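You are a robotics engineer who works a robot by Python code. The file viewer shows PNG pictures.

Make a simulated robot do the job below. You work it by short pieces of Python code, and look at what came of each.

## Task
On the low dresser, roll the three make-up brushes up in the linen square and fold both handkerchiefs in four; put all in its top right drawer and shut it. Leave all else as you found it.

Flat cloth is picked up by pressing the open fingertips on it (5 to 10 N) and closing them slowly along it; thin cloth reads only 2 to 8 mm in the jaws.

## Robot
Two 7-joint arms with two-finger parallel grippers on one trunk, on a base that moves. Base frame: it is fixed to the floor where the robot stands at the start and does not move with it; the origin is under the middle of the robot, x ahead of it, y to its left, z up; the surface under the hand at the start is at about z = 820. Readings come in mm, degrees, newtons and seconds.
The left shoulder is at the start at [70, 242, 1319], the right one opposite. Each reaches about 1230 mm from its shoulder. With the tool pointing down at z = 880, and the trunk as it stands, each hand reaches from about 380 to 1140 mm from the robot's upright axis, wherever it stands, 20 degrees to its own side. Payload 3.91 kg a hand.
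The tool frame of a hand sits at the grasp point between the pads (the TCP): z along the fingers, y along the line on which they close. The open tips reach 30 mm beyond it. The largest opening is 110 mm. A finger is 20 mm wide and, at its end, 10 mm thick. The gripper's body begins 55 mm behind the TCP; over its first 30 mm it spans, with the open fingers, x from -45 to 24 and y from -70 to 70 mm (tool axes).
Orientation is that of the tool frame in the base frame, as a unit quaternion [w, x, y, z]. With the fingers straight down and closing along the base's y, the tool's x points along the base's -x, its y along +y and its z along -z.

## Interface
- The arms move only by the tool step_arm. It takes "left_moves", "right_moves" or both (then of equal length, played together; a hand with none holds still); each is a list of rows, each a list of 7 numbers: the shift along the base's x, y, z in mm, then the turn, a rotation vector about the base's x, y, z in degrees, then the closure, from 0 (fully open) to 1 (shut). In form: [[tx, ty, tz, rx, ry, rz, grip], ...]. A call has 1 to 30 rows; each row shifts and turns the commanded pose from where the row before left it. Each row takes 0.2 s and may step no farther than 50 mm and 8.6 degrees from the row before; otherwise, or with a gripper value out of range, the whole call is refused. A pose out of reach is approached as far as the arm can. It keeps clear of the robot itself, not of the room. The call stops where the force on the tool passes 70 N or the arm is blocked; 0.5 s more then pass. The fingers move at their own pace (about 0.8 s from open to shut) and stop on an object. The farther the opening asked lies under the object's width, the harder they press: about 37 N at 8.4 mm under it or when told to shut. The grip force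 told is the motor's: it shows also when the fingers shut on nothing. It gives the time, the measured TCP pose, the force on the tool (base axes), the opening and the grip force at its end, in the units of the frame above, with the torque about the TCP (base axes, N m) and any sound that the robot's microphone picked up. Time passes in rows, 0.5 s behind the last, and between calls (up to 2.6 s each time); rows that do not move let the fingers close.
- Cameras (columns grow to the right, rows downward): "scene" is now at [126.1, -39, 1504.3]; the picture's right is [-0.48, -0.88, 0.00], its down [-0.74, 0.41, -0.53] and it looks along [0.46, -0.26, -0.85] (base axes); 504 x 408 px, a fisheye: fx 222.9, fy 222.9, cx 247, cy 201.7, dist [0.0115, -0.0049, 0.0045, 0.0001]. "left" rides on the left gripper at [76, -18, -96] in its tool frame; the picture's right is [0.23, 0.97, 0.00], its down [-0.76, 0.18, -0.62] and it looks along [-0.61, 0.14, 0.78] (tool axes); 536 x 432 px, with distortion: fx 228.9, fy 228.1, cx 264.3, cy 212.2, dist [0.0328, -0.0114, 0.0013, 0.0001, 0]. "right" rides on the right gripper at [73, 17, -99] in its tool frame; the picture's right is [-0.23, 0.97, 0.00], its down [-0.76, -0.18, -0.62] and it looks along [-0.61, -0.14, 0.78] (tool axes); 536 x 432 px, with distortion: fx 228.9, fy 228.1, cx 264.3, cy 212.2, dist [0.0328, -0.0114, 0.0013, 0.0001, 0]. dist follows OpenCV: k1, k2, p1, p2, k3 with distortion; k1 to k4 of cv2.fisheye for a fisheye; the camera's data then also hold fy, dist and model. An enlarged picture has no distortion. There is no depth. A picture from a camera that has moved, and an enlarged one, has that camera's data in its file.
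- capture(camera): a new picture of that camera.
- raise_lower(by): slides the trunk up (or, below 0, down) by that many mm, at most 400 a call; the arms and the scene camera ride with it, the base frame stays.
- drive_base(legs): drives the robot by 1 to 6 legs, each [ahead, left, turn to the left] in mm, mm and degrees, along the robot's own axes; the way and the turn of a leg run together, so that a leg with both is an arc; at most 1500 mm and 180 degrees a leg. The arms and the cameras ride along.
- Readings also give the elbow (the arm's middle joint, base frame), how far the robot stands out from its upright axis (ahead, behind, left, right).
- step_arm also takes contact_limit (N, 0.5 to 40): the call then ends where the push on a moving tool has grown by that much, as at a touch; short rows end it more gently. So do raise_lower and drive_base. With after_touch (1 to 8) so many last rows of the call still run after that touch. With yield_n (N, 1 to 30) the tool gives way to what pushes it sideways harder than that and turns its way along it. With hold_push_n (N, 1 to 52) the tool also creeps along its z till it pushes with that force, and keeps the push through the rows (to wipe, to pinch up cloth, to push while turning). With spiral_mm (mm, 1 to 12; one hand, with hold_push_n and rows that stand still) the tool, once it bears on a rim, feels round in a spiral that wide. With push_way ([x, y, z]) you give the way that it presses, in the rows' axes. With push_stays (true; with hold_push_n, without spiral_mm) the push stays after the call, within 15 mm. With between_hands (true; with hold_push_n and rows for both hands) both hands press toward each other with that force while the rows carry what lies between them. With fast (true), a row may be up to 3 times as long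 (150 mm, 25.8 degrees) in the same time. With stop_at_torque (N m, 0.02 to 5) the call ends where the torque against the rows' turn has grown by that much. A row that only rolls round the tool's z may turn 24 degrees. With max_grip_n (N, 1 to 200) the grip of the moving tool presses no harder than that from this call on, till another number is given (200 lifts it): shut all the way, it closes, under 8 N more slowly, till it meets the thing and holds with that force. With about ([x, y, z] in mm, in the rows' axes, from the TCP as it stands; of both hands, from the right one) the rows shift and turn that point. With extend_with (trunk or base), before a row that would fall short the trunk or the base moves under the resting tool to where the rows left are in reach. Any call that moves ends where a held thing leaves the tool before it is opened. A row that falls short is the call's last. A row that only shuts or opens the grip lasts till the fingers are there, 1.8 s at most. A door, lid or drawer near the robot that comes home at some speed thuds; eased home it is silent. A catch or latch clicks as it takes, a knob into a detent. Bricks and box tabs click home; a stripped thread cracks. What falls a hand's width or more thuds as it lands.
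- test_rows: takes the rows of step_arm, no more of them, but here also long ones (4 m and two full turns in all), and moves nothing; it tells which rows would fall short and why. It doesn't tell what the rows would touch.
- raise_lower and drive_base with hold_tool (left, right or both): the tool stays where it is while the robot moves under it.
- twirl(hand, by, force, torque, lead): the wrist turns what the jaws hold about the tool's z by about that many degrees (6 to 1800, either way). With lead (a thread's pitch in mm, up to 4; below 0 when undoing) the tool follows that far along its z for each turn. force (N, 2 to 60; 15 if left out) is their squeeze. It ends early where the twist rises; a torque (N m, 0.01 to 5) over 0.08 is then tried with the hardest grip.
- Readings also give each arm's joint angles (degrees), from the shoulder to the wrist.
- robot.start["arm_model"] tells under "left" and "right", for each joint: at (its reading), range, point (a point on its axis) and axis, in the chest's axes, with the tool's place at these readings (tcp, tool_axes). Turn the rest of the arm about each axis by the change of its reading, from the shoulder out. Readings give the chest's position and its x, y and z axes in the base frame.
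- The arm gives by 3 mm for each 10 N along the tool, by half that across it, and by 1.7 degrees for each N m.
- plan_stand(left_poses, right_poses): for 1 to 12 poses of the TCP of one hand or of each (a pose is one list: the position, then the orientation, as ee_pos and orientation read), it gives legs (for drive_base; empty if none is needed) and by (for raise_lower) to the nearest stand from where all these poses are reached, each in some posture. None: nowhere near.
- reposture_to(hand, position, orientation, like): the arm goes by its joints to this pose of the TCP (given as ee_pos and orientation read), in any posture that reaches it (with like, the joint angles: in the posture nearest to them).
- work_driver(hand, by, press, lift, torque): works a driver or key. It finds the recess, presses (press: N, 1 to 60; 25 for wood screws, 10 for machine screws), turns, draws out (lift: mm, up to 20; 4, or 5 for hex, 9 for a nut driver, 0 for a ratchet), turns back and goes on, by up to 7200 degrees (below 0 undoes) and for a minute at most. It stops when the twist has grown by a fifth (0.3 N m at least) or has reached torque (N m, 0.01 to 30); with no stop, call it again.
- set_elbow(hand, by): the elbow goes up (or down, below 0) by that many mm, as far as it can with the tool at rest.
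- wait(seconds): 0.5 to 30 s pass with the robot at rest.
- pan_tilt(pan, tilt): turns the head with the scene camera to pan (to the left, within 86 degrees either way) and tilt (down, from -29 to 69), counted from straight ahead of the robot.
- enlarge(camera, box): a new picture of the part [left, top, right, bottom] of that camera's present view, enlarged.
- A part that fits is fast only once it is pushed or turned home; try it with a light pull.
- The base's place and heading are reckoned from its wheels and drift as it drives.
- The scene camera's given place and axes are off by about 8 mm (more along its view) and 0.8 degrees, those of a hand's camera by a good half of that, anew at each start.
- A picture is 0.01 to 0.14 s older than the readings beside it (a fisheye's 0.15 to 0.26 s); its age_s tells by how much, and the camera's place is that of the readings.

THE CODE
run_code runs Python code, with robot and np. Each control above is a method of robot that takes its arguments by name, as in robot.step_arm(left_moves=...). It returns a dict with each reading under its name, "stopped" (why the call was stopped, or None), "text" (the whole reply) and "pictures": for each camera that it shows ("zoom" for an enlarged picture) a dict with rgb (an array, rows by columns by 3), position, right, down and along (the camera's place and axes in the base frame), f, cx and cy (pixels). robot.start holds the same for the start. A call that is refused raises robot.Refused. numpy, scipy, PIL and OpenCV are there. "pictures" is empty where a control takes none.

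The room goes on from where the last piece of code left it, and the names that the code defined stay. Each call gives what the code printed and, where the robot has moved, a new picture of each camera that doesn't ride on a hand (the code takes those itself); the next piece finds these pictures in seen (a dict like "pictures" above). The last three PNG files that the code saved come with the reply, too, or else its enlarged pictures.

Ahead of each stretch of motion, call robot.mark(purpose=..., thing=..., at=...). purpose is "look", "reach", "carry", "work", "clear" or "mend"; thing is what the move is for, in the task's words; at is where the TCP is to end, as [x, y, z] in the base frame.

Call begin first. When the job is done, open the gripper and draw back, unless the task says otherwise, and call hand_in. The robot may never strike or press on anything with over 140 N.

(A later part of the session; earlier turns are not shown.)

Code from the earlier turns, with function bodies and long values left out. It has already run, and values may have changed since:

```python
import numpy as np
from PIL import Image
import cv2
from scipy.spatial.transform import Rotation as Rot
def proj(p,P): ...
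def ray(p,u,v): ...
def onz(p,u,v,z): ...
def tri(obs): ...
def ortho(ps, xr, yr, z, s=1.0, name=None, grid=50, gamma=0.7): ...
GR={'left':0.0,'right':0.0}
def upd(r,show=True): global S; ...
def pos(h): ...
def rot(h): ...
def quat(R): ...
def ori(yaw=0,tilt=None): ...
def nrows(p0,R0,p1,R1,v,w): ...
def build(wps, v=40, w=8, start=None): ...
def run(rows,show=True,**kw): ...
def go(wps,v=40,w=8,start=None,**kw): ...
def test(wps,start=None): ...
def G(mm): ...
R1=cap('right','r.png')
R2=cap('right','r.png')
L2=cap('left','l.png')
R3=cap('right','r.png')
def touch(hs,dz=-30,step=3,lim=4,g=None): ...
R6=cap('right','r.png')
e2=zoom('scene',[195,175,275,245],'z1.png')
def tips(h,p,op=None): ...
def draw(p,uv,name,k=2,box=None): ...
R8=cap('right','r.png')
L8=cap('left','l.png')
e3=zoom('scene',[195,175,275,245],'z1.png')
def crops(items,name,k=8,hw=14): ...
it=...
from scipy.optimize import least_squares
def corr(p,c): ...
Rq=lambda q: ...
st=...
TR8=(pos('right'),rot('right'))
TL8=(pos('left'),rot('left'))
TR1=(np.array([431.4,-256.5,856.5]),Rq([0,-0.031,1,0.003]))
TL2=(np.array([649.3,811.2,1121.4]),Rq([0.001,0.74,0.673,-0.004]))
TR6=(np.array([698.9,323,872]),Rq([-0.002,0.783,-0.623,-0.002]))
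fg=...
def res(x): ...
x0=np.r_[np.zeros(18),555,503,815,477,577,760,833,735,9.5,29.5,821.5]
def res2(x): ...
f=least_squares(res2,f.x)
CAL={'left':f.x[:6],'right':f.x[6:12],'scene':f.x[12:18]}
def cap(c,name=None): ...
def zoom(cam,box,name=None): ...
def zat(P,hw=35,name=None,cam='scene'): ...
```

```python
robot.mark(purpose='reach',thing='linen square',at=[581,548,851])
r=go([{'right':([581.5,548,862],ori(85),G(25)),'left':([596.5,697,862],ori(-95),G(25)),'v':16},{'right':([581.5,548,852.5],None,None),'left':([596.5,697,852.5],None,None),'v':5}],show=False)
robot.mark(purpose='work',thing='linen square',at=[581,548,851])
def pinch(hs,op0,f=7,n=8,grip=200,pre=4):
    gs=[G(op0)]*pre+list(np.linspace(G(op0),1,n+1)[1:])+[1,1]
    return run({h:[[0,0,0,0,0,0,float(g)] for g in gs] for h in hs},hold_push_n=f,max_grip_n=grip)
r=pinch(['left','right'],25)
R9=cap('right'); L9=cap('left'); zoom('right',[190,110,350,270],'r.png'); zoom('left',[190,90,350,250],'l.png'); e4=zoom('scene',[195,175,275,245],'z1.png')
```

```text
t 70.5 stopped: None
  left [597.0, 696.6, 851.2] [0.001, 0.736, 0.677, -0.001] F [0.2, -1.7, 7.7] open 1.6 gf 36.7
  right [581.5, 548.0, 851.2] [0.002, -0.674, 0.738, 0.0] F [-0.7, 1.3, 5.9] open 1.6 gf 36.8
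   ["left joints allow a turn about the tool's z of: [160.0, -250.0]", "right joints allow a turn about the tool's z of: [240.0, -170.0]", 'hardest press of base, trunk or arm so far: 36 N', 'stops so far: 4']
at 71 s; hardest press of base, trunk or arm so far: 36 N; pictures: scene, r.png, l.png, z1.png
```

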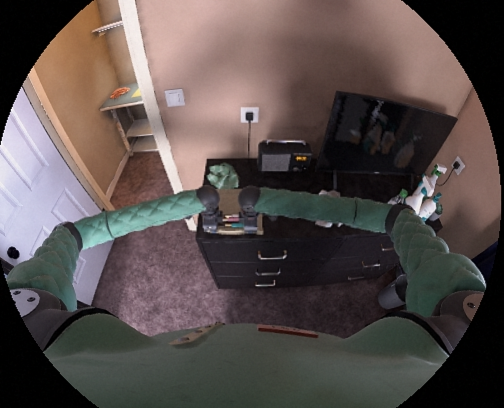

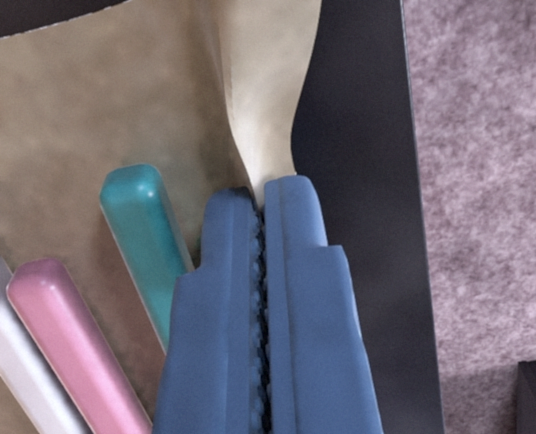

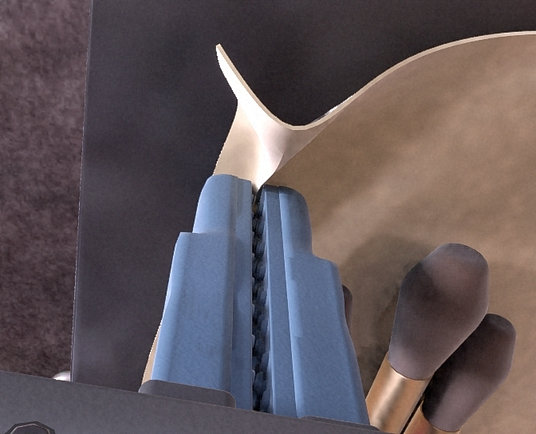

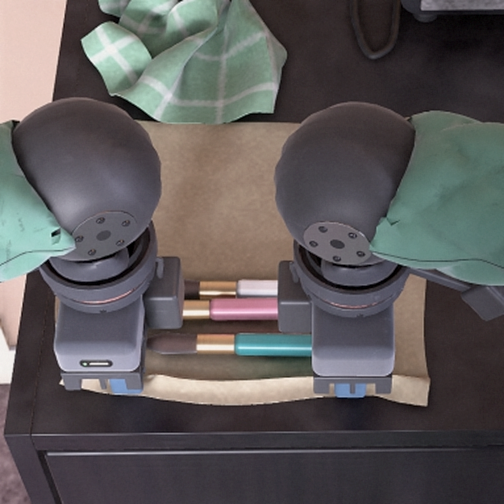

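```python
LY=-5.0
U=np.array([np.cos(np.radians(LY)),np.sin(np.radians(LY)),0]); A=np.array([-U[1],U[0],0]); Z=np.array([0,0,1.])
YAW={'right':90+LY,'left':-90+LY}
def tp(h,tip,tilt=0,g=None,yaw=None,ax=None):
    R=ori(YAW[h] if yaw is None else yaw,(A if ax is None else np.array(ax))*tilt)
    return (np.array(tip,float)-R.apply([0,0,30.]),R,g)
def tipof(h): return pos(h)+rot(h).apply([0,0,30.])
P0={h:tipof(h) for h in('left','right')}
for h in P0: P0[h][2]=820
wps=[{**{h:tp(h,P0[h]+U*a+Z*b,t) for h in P0},'v':7} for a,b,t in[(2,12,0),(10,24,5),(20,31,12),(31,34,19),(40,32,25),(47,28,30)]]
test(wps[-1:])
r=go(wps,w=5)
print(r['left_joint angles'],r['right_joint angles'])
R9=cap('right'); L9=cap('left'); zoom('right',[130,30,390,290],'r.png'); zoom('left',[140,20,400,280],'l.png'); e4=zoom('scene',[195,175,275,245],'z1.png')
```

```text
every row is in reach
t 73.9 stopped: None
  left [658.4, 692.0, 870.9] [-0.187, 0.714, 0.652, -0.174] F [-0.2, -1.0, 0.3] open 1.6 gf 37.2
  right [643.1, 542.5, 871.5] [-0.175, -0.653, 0.713, 0.188] F [0.0, 0.5, 0.0] open 1.6 gf 37.3
   ["left joints allow a turn about the tool's z of: [130.0, -210.0]", "right joints allow a turn about the tool's z of: [200.0, -140.0]", 'hardest press of base, trunk or arm so far: 36 N', 'stops so far: 4']
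[47.7, 34.5, -71.7, 91.2, 79.4, -100.3, -35.7] [53.2, 23.7, -79.7, 86.3, 82.3, -97.1, -29.0]
at 74 s; hardest press of base, trunk or arm so far: 36 N; pictures: scene, r.png, l.png, z1.png
```

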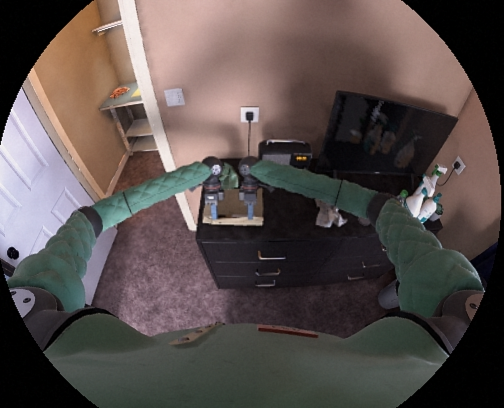

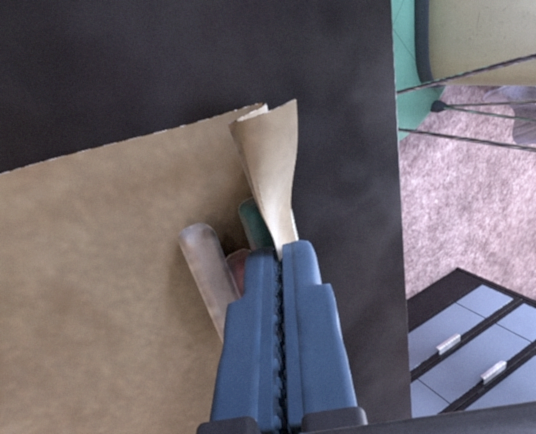

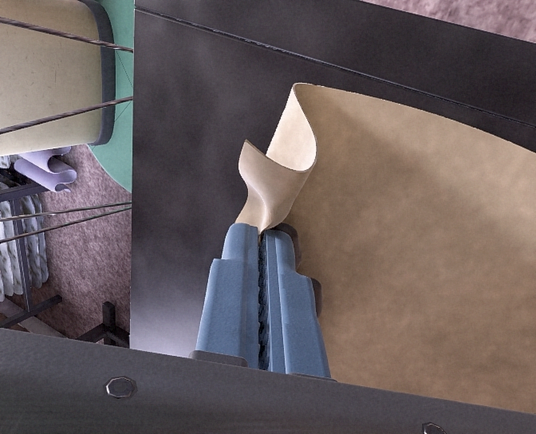

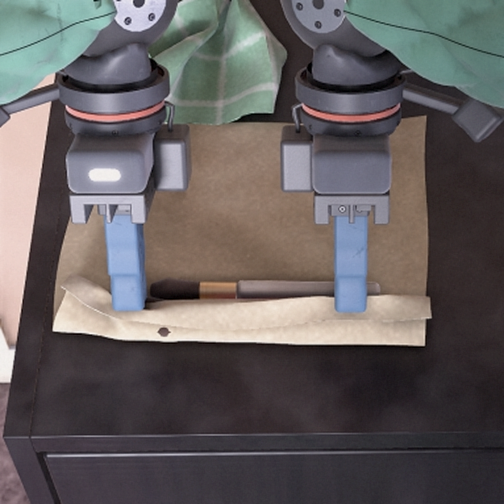

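```python
h='right'
r=go([{h:tp(h,P0[h]+U*50+Z*30,28,G(14)),'n':3},{h:tp(h,P0[h]+U*58+Z*40,18,G(40)),'n':3},{h:tp(h,P0[h]+U*56+Z*58+A*15,0,G(70)),'n':4}],w=5)
R9=cap('right'); L9=cap('left'); zoom('right',[130,30,390,290],'r.png'); zoom('left',[140,20,400,280],'l.png'); e4=zoom('scene',[195,175,275,245],'z1.png')
```

```text
t 76.5 stopped: None
  left [658.2, 692.0, 871.1] [-0.186, 0.714, 0.652, -0.174] F [0.0, 0.0, -0.1] open 1.6 gf 36.8
  right [638.6, 558.2, 908.2] [0.001, -0.676, 0.737, 0.0] F [-0.3, -0.3, 0.2] open 69.8 gf 0.1
   ["right joints allow a turn about the tool's z of: [230.0, -160.0]", 'hardest press of base, trunk or arm so far: 36 N', 'stops so far: 4']
at 77 s; hardest press of base, trunk or arm so far: 36 N; pictures: scene, r.png, l.png, z1.png
```

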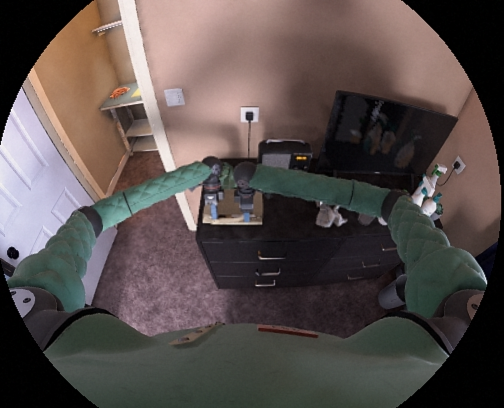

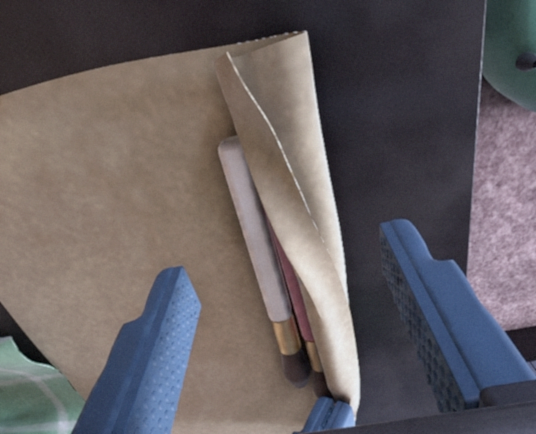

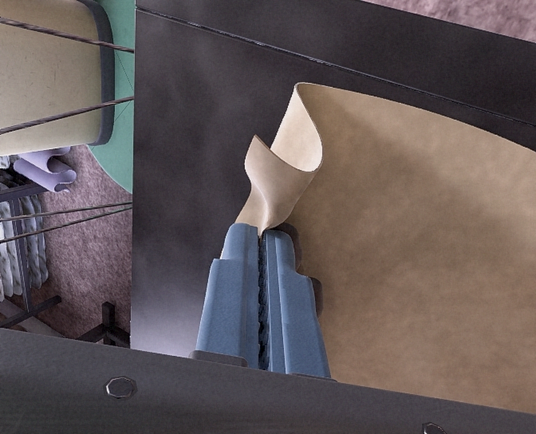

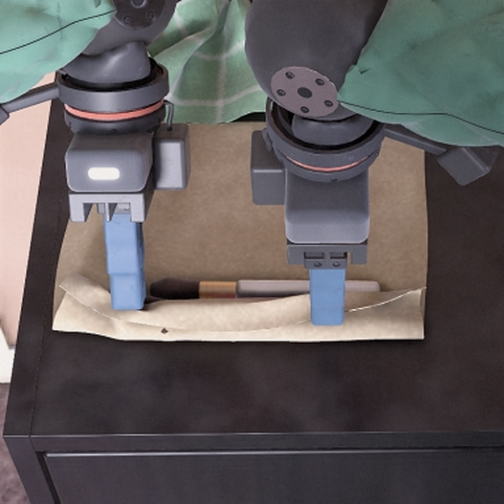

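```python
zr=zoom('right',[130,30,390,290]); zl=zoom('left',[140,20,400,280])
O=np.array([581.5,548,820.])
def lin(P): d=np.array(P)-O; return np.array([d@U,d@A,d[2]])
for n,ob in dict(cornerR=[(zr,228,52),(e4,425,288)],foldR=[(zr,306,31),(e4,423,338)],whiteEnd=[(zr,228,140),(e4,380,287)],cornerL=[(zl,256,134),(e4,65,281)],foldL=[(zl,297,83),(e4,53,329)],whiteFer=[(zr,282,321),(e4,237,285)]).items():
    X,e=tri(ob); print(n,X,lin(X),np.array(e))
print(lin(tipof('left')),lin(tipof('right')))
for uv in[(380,303),(350,307),(305,316),(250,327),(200,327),(150,321)]: print(uv,[lin(onz(e4,*uv,z)) for z in(840,855)])
for uv in[(245,92),(275,135),(297,190),(320,240)]: print(uv,[lin(onz(zr,*uv,z)) for z in(840,855)])
zat([630,600,835],22,'z1.png');
```

```text
cornerR [636.3 492.7 847.5] [ 59.4 -50.3  27.5] [0.1 0.1]
foldR [609.5 496.7 827.5] [ 32.3 -48.7   7.5] [0.3 0.3]
whiteEnd [649.8 521.5 832.4] [ 70.3 -20.4  12.4] [0.3 0.3]
cornerL [649.2 733.8 866.8] [ 51.2 191.   46.8] [2.2 2.2]
foldL [639.6 745.9 825.3] [ 40.7 202.3   5.3] [0.1 0.1]
whiteFer [657.8 619.4 835.9] [69.8 77.8 15.9] [0.3 0.3]
[ 49.1 150.   25. ] [56.  15.2 58.2]
(380, 303) [array([ 52.2, -20. ,  20. ]), array([ 42.5, -19.3,  35. ])]
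(350, 307) [array([49. ,  0.3, 20. ]), array([39.4,  0.6, 35. ])]
(305, 316) [array([41.8, 30.6, 20. ]), array([32.4, 30.3, 35. ])]
(250, 327) [array([33.2, 67.3, 20. ]), array([23.9, 66.3, 35. ])]
(200, 327) [array([ 33.2, 100.7,  20. ]), array([23.9, 99.1, 35. ])]
(150, 321) [array([ 37.9, 134.5,  20. ]), array([ 28.5, 132.2,  35. ])]
(245, 92) [array([ 58. , -36.6,  20. ]), array([ 56.5, -38.8,  35. ])]
(275, 135) [array([ 50.8, -19.6,  20. ]), array([ 49.9, -23.4,  35. ])]
(297, 190) [array([46.9,  4.1, 20. ]), array([46.4, -2. , 35. ])]
(320, 240) [array([41.2, 30.1, 20. ]), array([41.2, 21.5, 35. ])]
at 77 s; hardest press of base, trunk or arm so far: 36 N; pictures: z1.png
```

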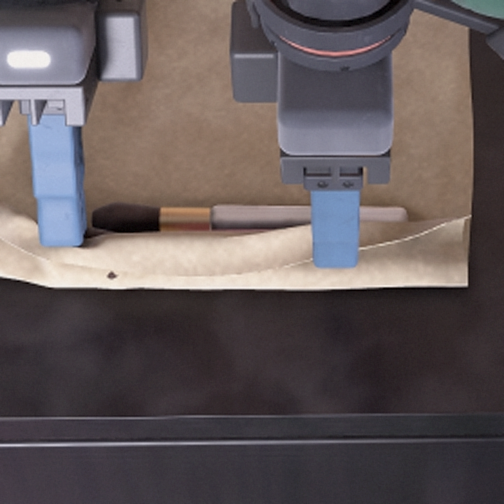

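```python
def W(u,a,h): return O+U*u+A*a+Z*h
h='right'
def ff(h,uf,a,hh,op): return tp(h,W(uf-op/2,a,hh),0,G(op))
r=go([{h:ff(h,24,2,34,60),'v':18},{h:ff(h,24,0,18,60),'v':8},{h:ff(h,70,14,18,60),'v':8},{h:ff(h,80,18,15,60),'v':5},{h:ff(h,83,19,8,60),'v':4},{h:ff(h,82,19,3.5,60),'v':3}])
zr=zoom('right',[130,30,390,290],'r.png'); zl=zoom('left',[140,20,400,280],'l.png'); e4=zat([630,615,835],30,'z1.png')
```

```text
t 81.0 stopped: None
  left [657.5, 691.7, 870.8] [-0.186, 0.714, 0.652, -0.174] F [0.1, 0.2, 0.2] open 1.6 gf 37.5
  right [637.7, 562.5, 863.9] [0.01, -0.676, 0.737, -0.006] F [3.5, 0.3, 22.1] open 60.5 gf 2.1
   ["right joints allow a turn about the tool's z of: [240.0, -160.0]", 'hardest press of base, trunk or arm so far: 36 N', 'stops so far: 4']
at 81 s; hardest press of base, trunk or arm so far: 36 N; pictures: scene, r.png, l.png, z1.png
```

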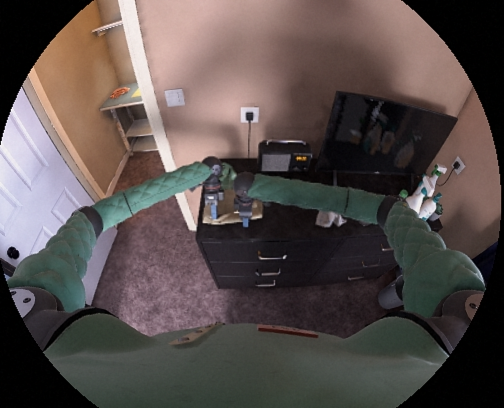

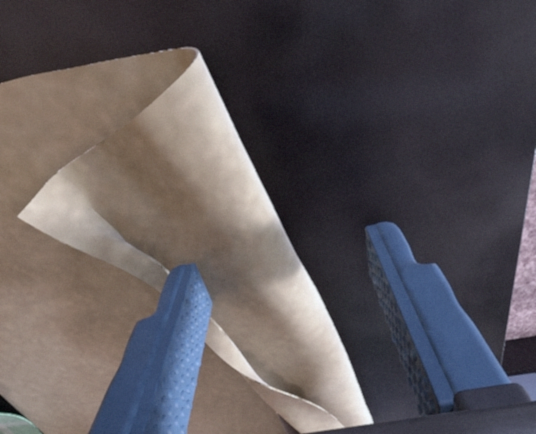

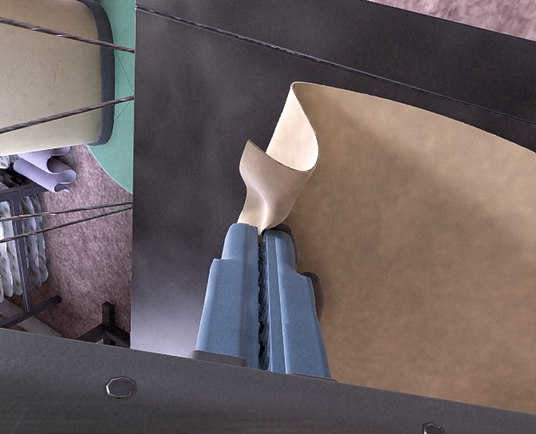

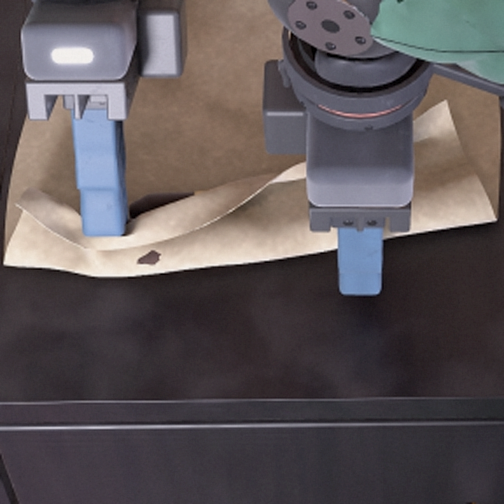

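```python
r=run({'right':[[0,0,5,0,0,0,GR['right']]]*2})
print(lin(tipof('right')))
for n,ob in dict(cornerR=[(zr,18,216),(e4,445,101)],foldR=[(zr,196,49),(e4,496,220)]).items():
    X,e=tri(ob); print(n,X,lin(X),np.array(e))
zr=zoom('right',[100,30,400,330],'r.png'); e4=zat([630,615,835],32)
a=ortho([e4],(560,760),(460,790),835,s=3,name='o3.png',grid=20)
```

```text
t 81.9 stopped: None
  left [657.8, 691.6, 871.1] [-0.186, 0.714, 0.652, -0.174] F [0.1, 0.1, 0.1] open 1.6 gf 36.5
  right [635.4, 562.3, 865.1] [0.002, -0.676, 0.737, 0.0] F [0.5, -0.3, 3.5] open 60.1 gf 0.1
   ["right joints allow a turn about the tool's z of: [240.0, -160.0]", 'hardest press of base, trunk or arm so far: 36 N', 'stops so far: 4']
[52.5 19.  15.1]
cornerR [703.8 512.5 850.3] [124.9 -24.7  30.3] [0.2 0.2]
foldR [640.9 492.4 828.3] [ 64.  -50.2   8.3] [0.1 0.1]
at 82 s; hardest press of base, trunk or arm so far: 36 N; pictures: scene, r.png, o3.png
```

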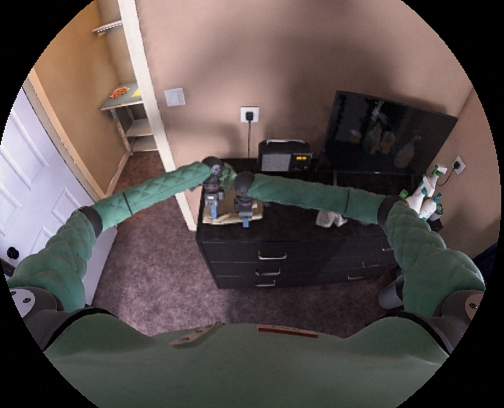

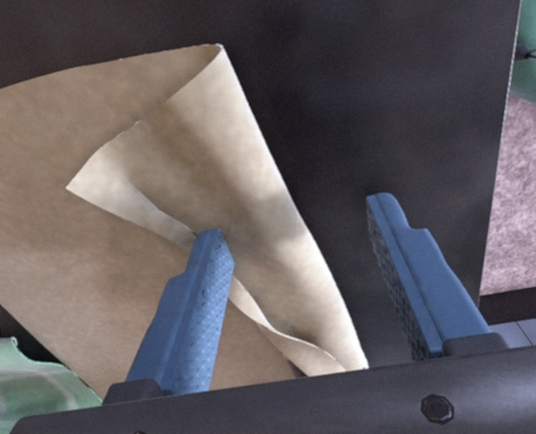

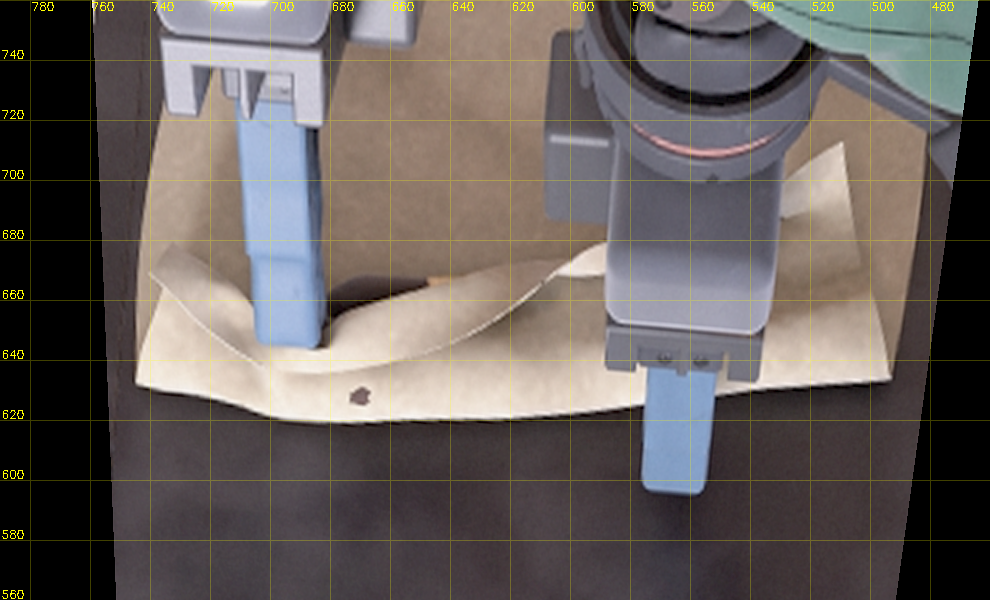

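```python
CMD={'right':tp('right',W(52,19,13.5),0,G(60))}
h='left'
r=go([{h:tp(h,W(70,150,29),30),'v':6},{h:tp(h,W(94,150,27),32),'v':6}],w=5,show=False)
zl0=zoom('left',[140,20,400,280]); e5=zat([650,615,835],32)
a=ortho([e5],(560,760),(460,790),835,s=3,name='o3.png',grid=20)
r=go([{h:tp(h,W(97,150,30),30,G(14)),'n':3},{h:tp(h,W(108,150,40),18,G(40)),'n':3},{h:tp(h,W(90,148,60),0,G(70)),'n':4}],w=5)
zl=zoom('left',[120,0,420,300],'l.png'); e4=zat([650,615,835],32)
a=ortho([e4],(560,760),(460,790),835,s=3,name='o2.png',grid=20)
```

```text
t 87.6 stopped: None
  left [683.9, 689.0, 910.3] [0.002, 0.738, 0.674, -0.002] F [0.1, 0.4, -0.1] open 69.8 gf 0.1
  right [634.6, 562.4, 865.4] [0.0, -0.676, 0.737, 0.001] F [-1.0, -0.9, 4.8] open 59.7 gf 0.0
   ["left joints allow a turn about the tool's z of: [150.0, -130.0]", 'hardest press of base, trunk or arm so far: 36 N', 'stops so far: 4']
at 88 s; hardest press of base, trunk or arm so far: 36 N; pictures: scene, o3.png, l.png, o2.png
```

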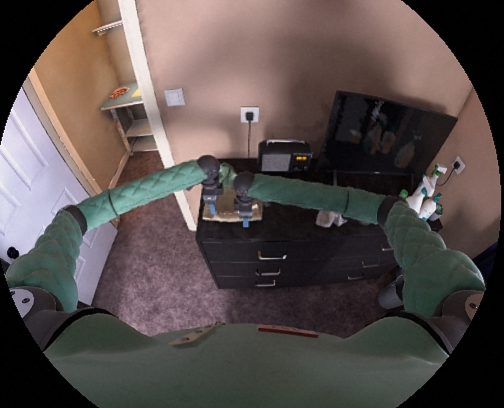

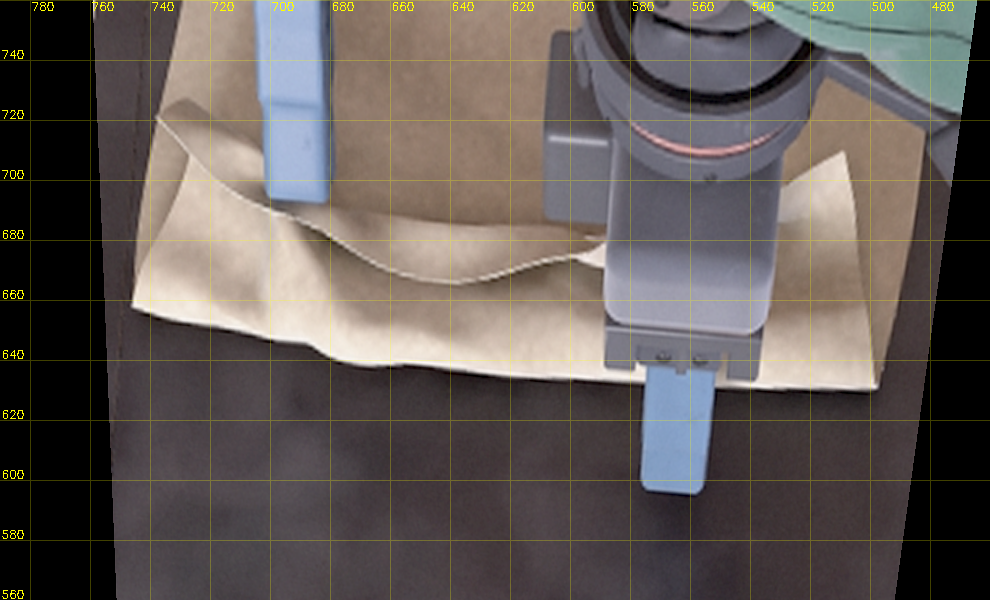

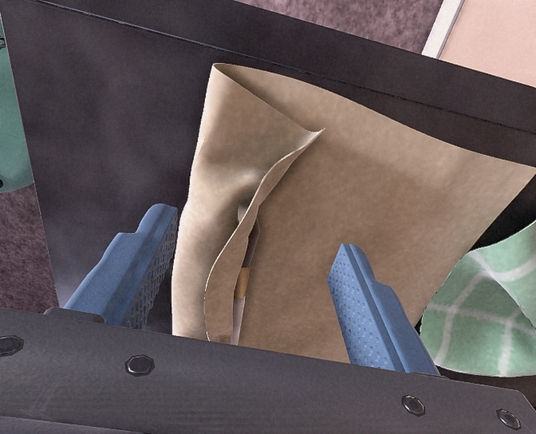

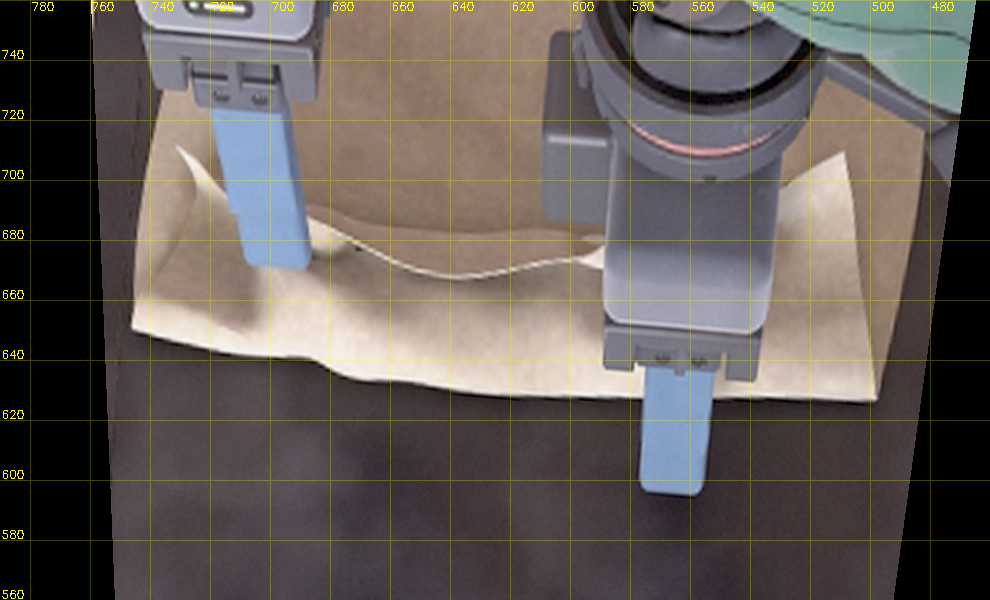

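```python
for uv in[(251,232),(246,268),(243,295),(237,340)]: print('white',uv,lin(onz(zl,*uv,828.5)))
for uv in[(216,64),(198,160),(176,260),(173,330)]: print('fold',uv,lin(onz(zl,*uv,829)))
for uv in[(323,129),(275,162),(245,215),(210,275),(206,330)]: print('edge',uv,[lin(onz(zl,*uv,z)) for z in(840,855)])
zr=zoom('right',[100,30,400,330],'r.png'); zoom('left',[200,130,330,260],'l.png');
print(lin(onz(zl,535,167,821)))
```

```text
white (251, 232) [ 90.4 128.3   8.5]
white (246, 268) [ 92.5 103.    8.5]
white (243, 295) [94.8 81.4  8.5]
white (237, 340) [98.7 38.3  8.5]
fold (216, 64) [ 58.4 204.    9. ]
fold (198, 160) [ 55.2 162.    9. ]
fold (176, 260) [48.4 99.3  9. ]
fold (173, 330) [50.6 38.3  9. ]
edge (323, 129) [array([110.8, 191.8,  20. ]), array([107.7, 194. ,  35. ])]
edge (275, 162) [array([ 93. , 172.9,  20. ]), array([ 91.4, 176.8,  35. ])]
edge (245, 215) [array([ 84.2, 142.9,  20. ]), array([ 83.3, 149.5,  35. ])]
edge (210, 275) [array([ 71. , 100.4,  20. ]), array([ 71.3, 110.7,  35. ])]
edge (206, 330) [array([74.4, 54.3, 20. ]), array([74.4, 68.6, 35. ])]
[234.1 197.3   1. ]
at 88 s; hardest press of base, trunk or arm so far: 36 N; pictures: r.png, l.png
```

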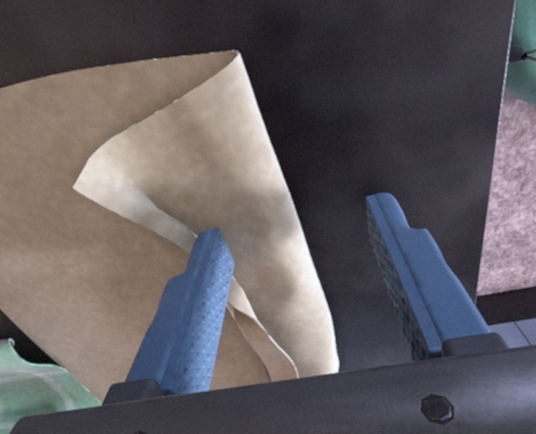

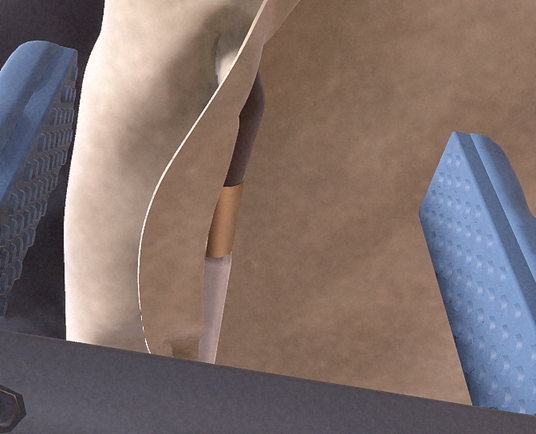

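```python
_run=run
CMD={'right':(pos('right')+[0,0,-1.8],ori(YAW['right']),GR['right']),'left':(pos('left'),rot('left'),GR['left'])}
def go(wps,v=40,w=8,fresh=False,**kw):
    hands=[h for h in('left','right') if any(h in x for x in wps)]
    st={h:((CMD[h][0],CMD[h][1],GR[h]) if CMD.get(h) is not None and not fresh else (pos(h),rot(h),GR[h])) for h in hands}
    rows=build(wps,v,w,st); r=_run(rows,**kw)
    for h in hands:
        if r['stopped'] or kw.get('hold_push_n') or 'out of reach' in r['text']: CMD[h]=None
        else:
            p,R,_=st[h]; p=p.copy()
            for x in rows[h]: p=p+x[:3]; R=Rot.from_rotvec(np.radians(x[3:6]))*R
            CMD[h]=(p,R,GR[h])
    if r['stopped']: CMD.update(left=None,right=None)
    return r
def run(rows,**kw):
    r=_run(rows,**kw)
    for h in rows: CMD[h]=None
    return r
w1=[{'left':ff('left',52,126,38,70),'right':ff('right',82,19,17,60),'v':18},{'left':ff('left',52,124,20.5,70),'right':ff('right',82,19,19,64),'v':8},
    {'left':ff('left',102,124,20.5,70),'right':ff('right',104,20,19,70),'v':7},{'left':ff('left',107,124,14,70),'right':ff('right',109,20,13,70),'v':4}]
test(w1)
r=go(w1,show=False)
if not r['stopped']: r=go([{'left':ff('left',107,124,3,70),'right':ff('right',109,20,3,70),'v':3}],contact_limit=4)
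zr=zoom('right',[100,30,400,330],'r.png');zl=zoom('left',[120,0,420,300],'l.png'); e4=zat([650,615,835],32,'z1.png'); print(lin(tipof('left')),lin(tipof('right')))
```

```text
every row is in reach
t 93.2 stopped: None
  left [663.7, 665.2, 852.5] [-0.001, 0.738, 0.674, 0.0] F [0.0, 0.0, 0.0] open 69.8 gf 0.1
  right [657.1, 562.0, 853.6] [-0.001, -0.676, 0.737, -0.001] F [-0.3, -0.7, 1.1] open 69.8 gf 0.2
   ["left joints allow a turn about the tool's z of: [150.0, -140.0]", "right joints allow a turn about the tool's z of: [140.0, -160.0]", 'hardest press of base, trunk or arm so far: 36 N', 'stops so far: 4']
[ 71.6 124.    2.5] [74.1 20.5  3.6]
at 93 s; hardest press of base, trunk or arm so far: 36 N; pictures: scene, r.png, l.png, z1.png
```

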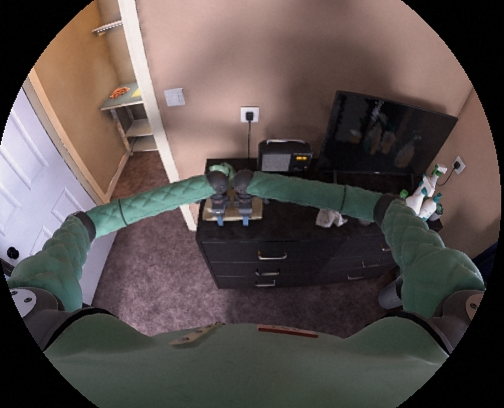

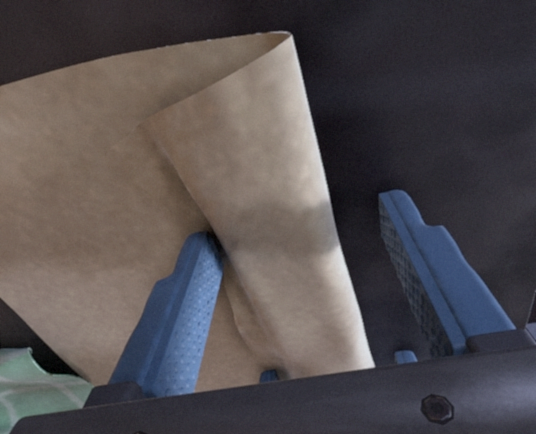

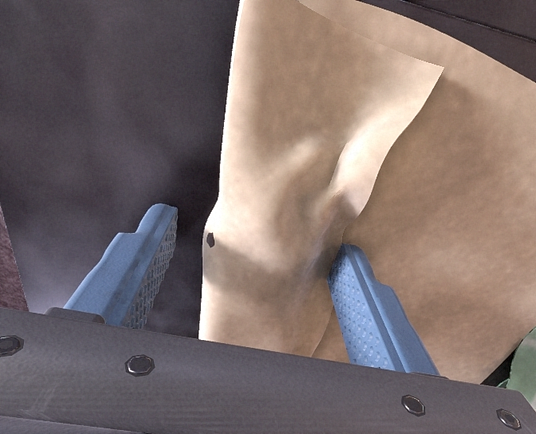

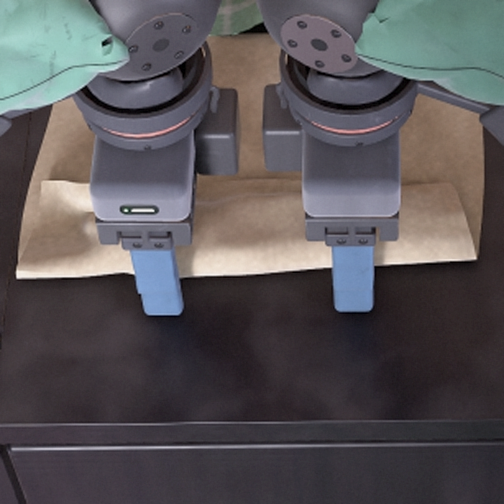

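```python
for uv in[(292,35),(322,180),(337,245),(372,360)]: print('R fold',uv,lin(onz(zr,*uv,829)))
for uv in[(140,124),(185,185),(235,320),(255,365)]: print('R edge',uv,lin(onz(zr,*uv,823)))
for uv in[(240,5),(220,190),(203,250),(200,335)]: print('L fold',uv,lin(onz(zl,*uv,829)))
for uv in[(443,67),(385,160),(358,215),(315,352)]: print('L edge',uv,lin(onz(zl,*uv,824)))
def cen(h,u,a,hh,op,tilt=0): return tp(h,W(u,a,hh),tilt,G(op))
r=go([{'left':cen('left',77,124,3,52),'right':cen('right',82,20,3,52),'n':3},{'left':cen('left',77,124,3,43),'right':cen('right',82,20,3,40),'n':3},{'left':(None,None,None),'right':(None,None,None),'n':2}],max_grip_n=9)
zr=zoom('right',[100,30,400,330],'r.png');zl=zoom('left',[120,0,420,300],'l.png'); e4=zat([650,615,835],32,'z1.png')
```

```text
R fold (292, 35) [ 60.  -46.8   9. ]
R fold (322, 180) [59.2 -1.6  9. ]
R fold (337, 245) [58.1 28.4  9. ]
R fold (372, 360) [ 50.3 111.9   9. ]
R edge (140, 124) [116.8 -33.8   3. ]
R edge (185, 185) [111.2  -9.2   3. ]
R edge (235, 320) [117.5  68.2   3. ]
R edge (255, 365) [118.9 108.9   3. ]
L fold (240, 5) [ 50.1 197.6   9. ]
L fold (220, 190) [ 52.5 145.6   9. ]
L fold (203, 250) [ 49.4 119.1   9. ]
L fold (200, 335) [53.9 70.   9. ]
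L edge (443, 67) [114.9 198.    4. ]
L edge (385, 160) [109.6 168.3   4. ]
L edge (358, 215) [108.5 146.3   4. ]
L edge (315, 352) [117.5  66.5   4. ]
t 101.8 stopped: stopped in row 8 (left hand): the held thing left the tool; the commanded pose is now the measured one
  left [669.4, 664.1, 854.4] [0.001, 0.739, 0.674, -0.001] F [0.7, 0.5, 0.5] open 42.9 gf 35.3
  right [666.4, 560.1, 853.9] [-0.002, -0.677, 0.736, 0.0] F [0.1, -0.7, 1.5] open 42.9 gf 5.9
   ["left joints allow a turn about the tool's z of: [150.0, -150.0]", "right joints allow a turn about the tool's z of: [140.0, -160.0]", 'hardest press of base, trunk or arm so far: 36 N', 'stops so far: 4', 'stopped in row 8 (left hand): the held thing left the tool; the commanded pose is now the measured one']
at 102 s; hardest press of base, trunk or arm so far: 36 N; pictures: scene, r.png, l.png, z1.png
```

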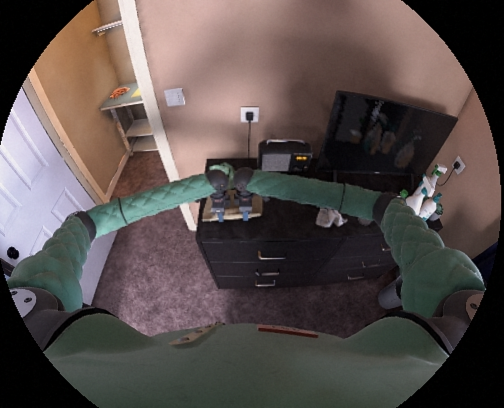

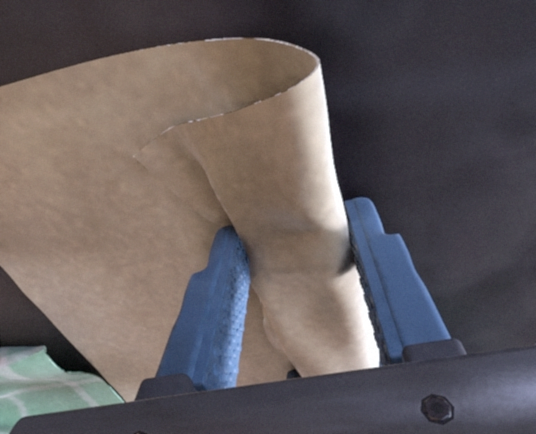

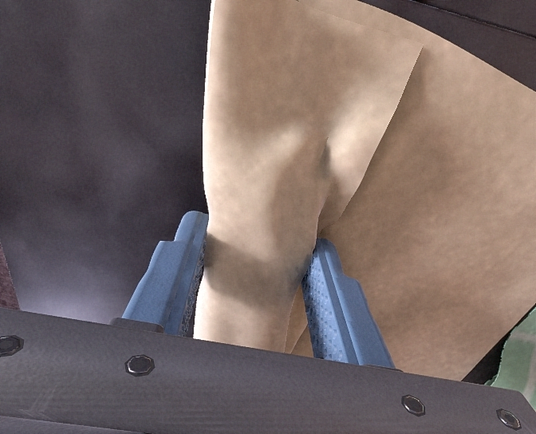

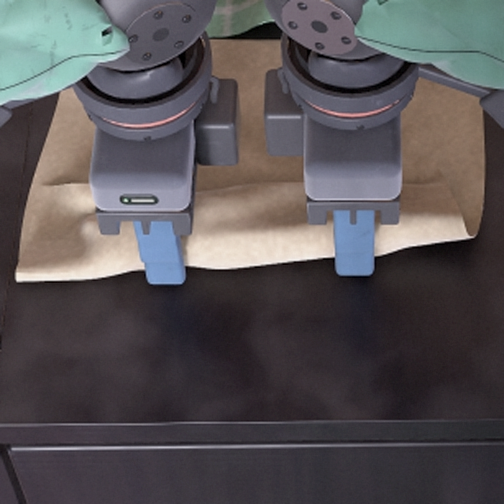

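```python
r=robot.capture(camera='scene'); print(r['text'])
print(GR,CMD, lin(tipof('left')),lin(tipof('right')))
zr=zoom('right',[100,30,400,330],'r.png');zl=zoom('left',[120,0,420,300],'l.png')
```

```text
taken
{'left': 0.6090909090909091, 'right': 0.6363636363636364} {'right': None, 'left': None} [ 77.5 123.2   4.4] [83.4 19.4  3.9]
at 103 s; hardest press of base, trunk or arm so far: 36 N; pictures: r.png, l.png
```

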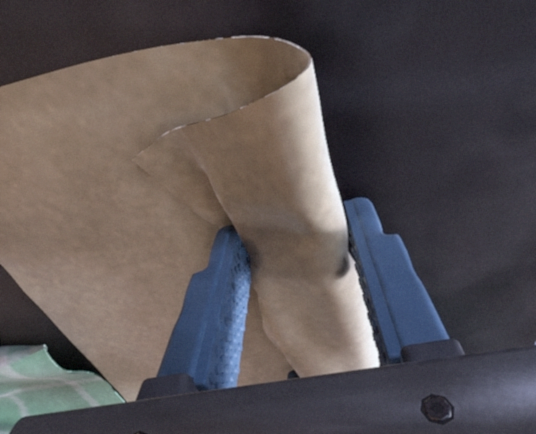

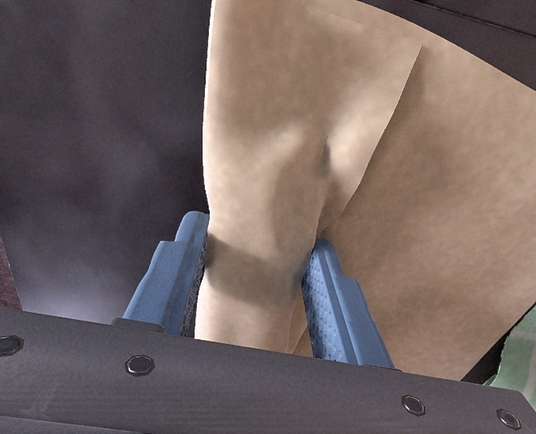

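```python
r=upd(robot.wait(seconds=0.5))
def roll_pose(h,C0,th,lift,adv,g=None,th0=0,tip0=None):
    # turn the tool about the line through C0 (u,h) along A by th, shifted by adv and lift
    t=np.array(tip0,float); c=W(C0[0],t[1],C0[1]); R=Rot.from_rotvec(np.radians(A*(th-th0)))
    return tp(h,c+R.apply(W(*t)-c)+U*adv+Z*lift,th,g)
TL=lin(tipof('left'));TRr=lin(tipof('right'))
def rp(th):
    t=np.radians(th); low=min(-18.5*np.sin(t)-4.5*np.cos(t),-55.5*np.sin(t)+80*np.cos(t)); lift=max(0,3.5-low-8.5)
    return {'left':roll_pose('left',(TL[0]+13,8.5),th,lift,8.5*t*0.6,tip0=TL),'right':roll_pose('right',(TRr[0]+13,8.5),th,lift,8.5*t*0.6,tip0=TRr)}
for th in(15,30,45,65): print(th,rp(th)['right'][0],lin(rp(th)['right'][0]+rp(th)['right'][1].apply([0,0,30])))
test([rp(30),rp(65)])
```

```text
t 103.5 stopped: None
  left [669.2, 664.0, 855.4] [0.002, 0.74, 0.672, -0.001] F [-0.4, -0.5, 4.0] open 42.5 gf 33.6
  right [666.5, 559.9, 854.5] [-0.002, -0.678, 0.736, 0.0] F [0.9, 0.0, 1.4] open 41.7 gf 7.4
   ['hardest press of base, trunk or arm so far: 36 N', 'stops so far: 4']
15 [674.9 559.1 861.1] [84.3 19.2 12.1]
30 [683.8 558.3 865.7] [86.  19.2 19.7]
45 [692.5 557.5 867.3] [88.5 19.2 26.1]
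65 [703.1 556.6 864.9] [93.2 19.2 32.3]
every row is in reach
at 104 s; hardest press of base, trunk or arm so far: 36 N; pictures: scene
```

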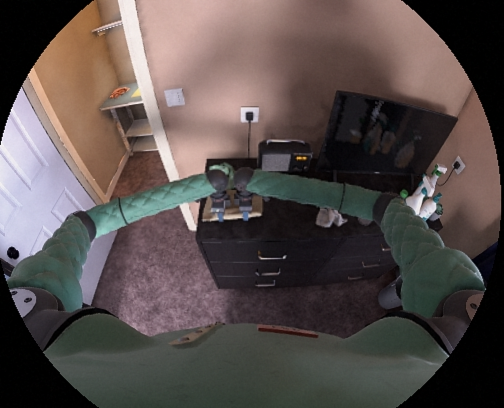

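```python
robot.mark(purpose='work',thing='linen square',at=[703,557,865])
def setg(w,**g): return {h:((v[0],v[1],G(g[h])) if h in g else v) for h,v in w.items()}
wps=[setg(rp(t),left=47) for t in(5,15,30,45,55,65)]
r=go(wps,w=4,v=8,fresh=True)
zr=zoom('right',[100,30,400,330],'r.png');zl=zoom('left',[120,0,420,300],'l.png'); e4=zat([665,615,835],32,'z1.png'); print(r['left_joint angles'],r['right_joint angles'])
```

```text
t 104.9 stopped: stopped in row 4 (right hand): the held thing left the tool; the commanded pose is now the measured one
  left [674.2, 664.0, 858.3] [-0.061, 0.733, 0.675, -0.055] F [0.2, 0.3, 0.0] open 47.6 gf 0.0
  right [670.6, 560.1, 858.4] [-0.057, -0.674, 0.734, 0.06] F [-0.2, -0.5, 0.0] open 39.8 gf 0.0
   ["left joints allow a turn about the tool's z of: [140.0, -150.0]", "right joints allow a turn about the tool's z of: [140.0, -150.0]", 'hardest press of base, trunk or arm so far: 36 N', 'stops so far: 4', 'stopped in row 4 (right hand): the held thing left the tool; the commanded pose is now the measured one']
[47.4, 35.1, -73.8, 97.3, 62.6, -89.0, -30.5] [54.2, 24.1, -82.8, 91.2, 65.5, -86.6, -24.4]
at 105 s; hardest press of base, trunk or arm so far: 36 N; pictures: scene, r.png, l.png, z1.png
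```

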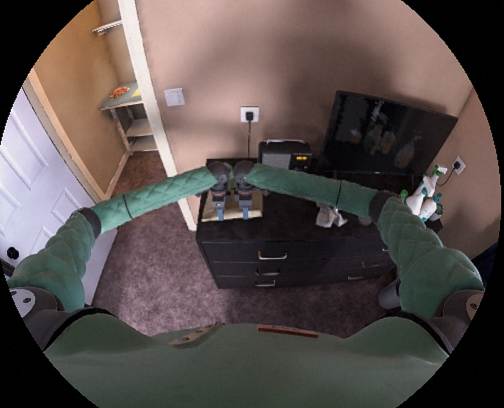

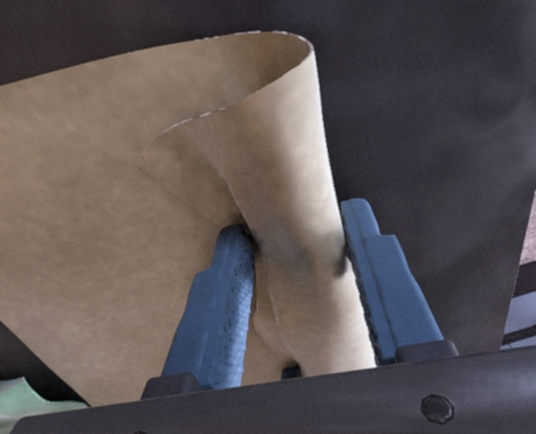

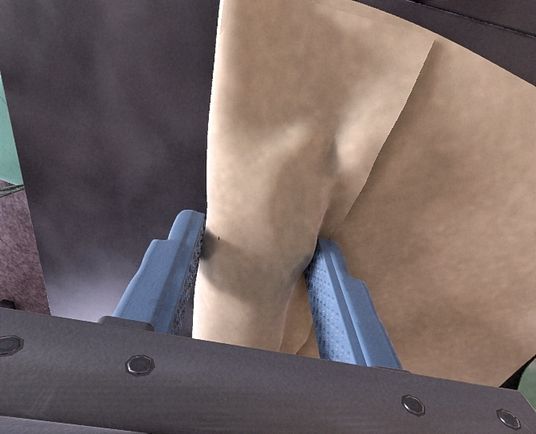

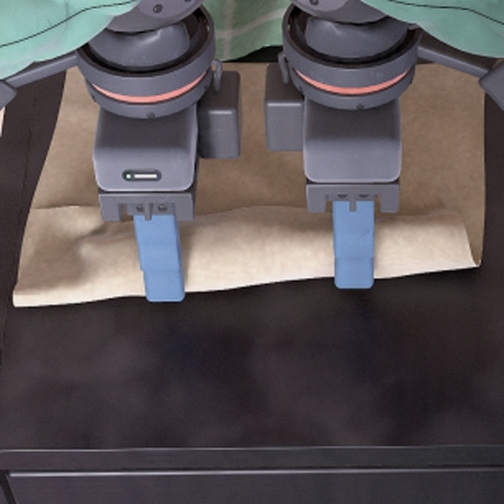

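```python
robot.mark(purpose='mend',thing='linen square',at=[666,560,852])
r=go([{'right':cen('right',83,22,2.5,46),'left':cen('left',78,124,3.5,50),'n':3}],w=4,v=4,show=False)
r=go([{'right':cen('right',84,22,2.5,20),'n':6},{'right':(None,None,None),'n':2}],max_grip_n=10)
zr=zoom('right',[100,30,400,330],'r.png');zl=zoom('left',[120,0,420,300],'l.png'); e4=zat([665,615,835],32,'z1.png'); print(lin(tipof('left')),lin(tipof('right')))
```

```text
t 113.9 stopped: None
  left [670.3, 664.1, 853.8] [0.002, 0.737, 0.676, -0.001] F [-0.1, 0.3, -0.4] open 50.3 gf 0.1
  right [667.5, 562.8, 854.1] [-0.001, -0.676, 0.737, 0.002] F [-0.1, -0.2, 3.4] open 27.3 gf 10.6
   ["right joints allow a turn about the tool's z of: [140.0, -160.0]", 'hardest press of base, trunk or arm so far: 36 N', 'stops so far: 4']
[ 78.4 123.3   3.8] [84.3 22.3  4.1]
at 114 s; hardest press of base, trunk or arm so far: 36 N; pictures: scene, r.png, l.png, z1.png
```

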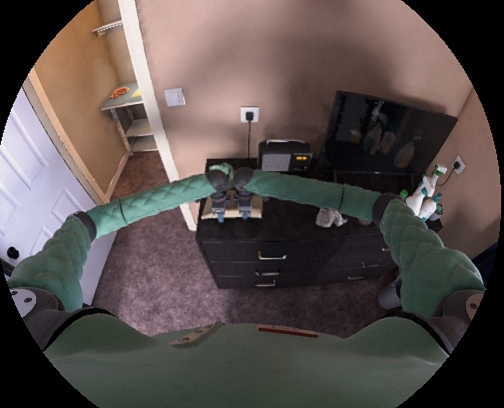

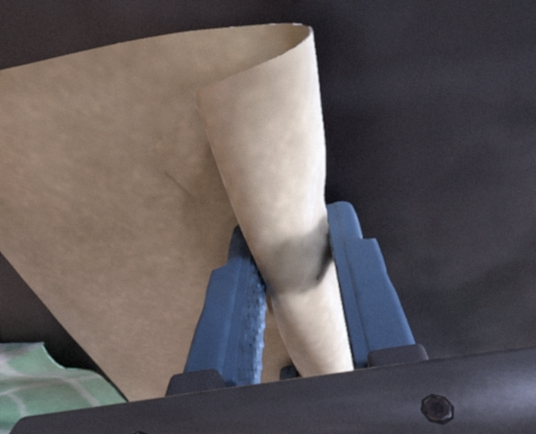

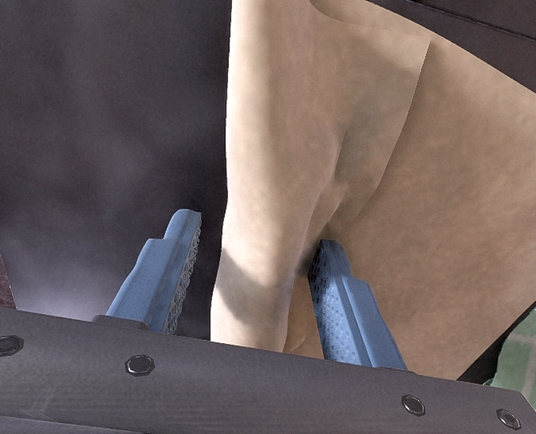

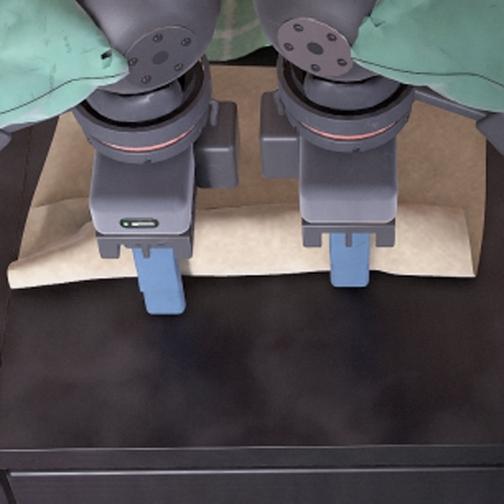

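```python
for uv in[(228,170),(220,250),(213,320)]: print('L rear',uv,lin(onz(zl,*uv,832)))
for uv in[(330,170),(305,250),(290,330)]: print('L front',uv,lin(onz(zl,*uv,832)))
robot.mark(purpose='work',thing='linen square',at=[700,558,865])
r=go([{'left':cen('left',79,124,3.5,38),'n':2},{'left':cen('left',80,124,3.5,24),'n':3},{'left':(None,None,None),'n':2}],max_grip_n=8)
zl=zoom('left',[120,0,420,300],'l.png')
```

```text
L rear (228, 170) [ 60.7 153.3  12. ]
L rear (220, 250) [ 62.9 121.   12. ]
L rear (213, 320) [65.6 82.3 12. ]
L front (330, 170) [ 95.8 161.5  12. ]
L front (305, 250) [ 97.1 129.   12. ]
L front (290, 330) [103.9  84.4  12. ]
t 117.0 stopped: None
  left [672.3, 664.2, 853.6] [0.002, 0.738, 0.675, -0.001] F [2.0, -1.0, 1.1] open 25.4 gf 5.0
  right [666.9, 563.2, 854.0] [0.0, -0.678, 0.735, 0.004] F [-0.8, 0.6, 3.5] open 27.7 gf 11.9
   ["left joints allow a turn about the tool's z of: [150.0, -140.0]", 'hardest press of base, trunk or arm so far: 36 N', 'stops so far: 4']
at 117 s; hardest press of base, trunk or arm so far: 36 N; pictures: scene, l.png
```

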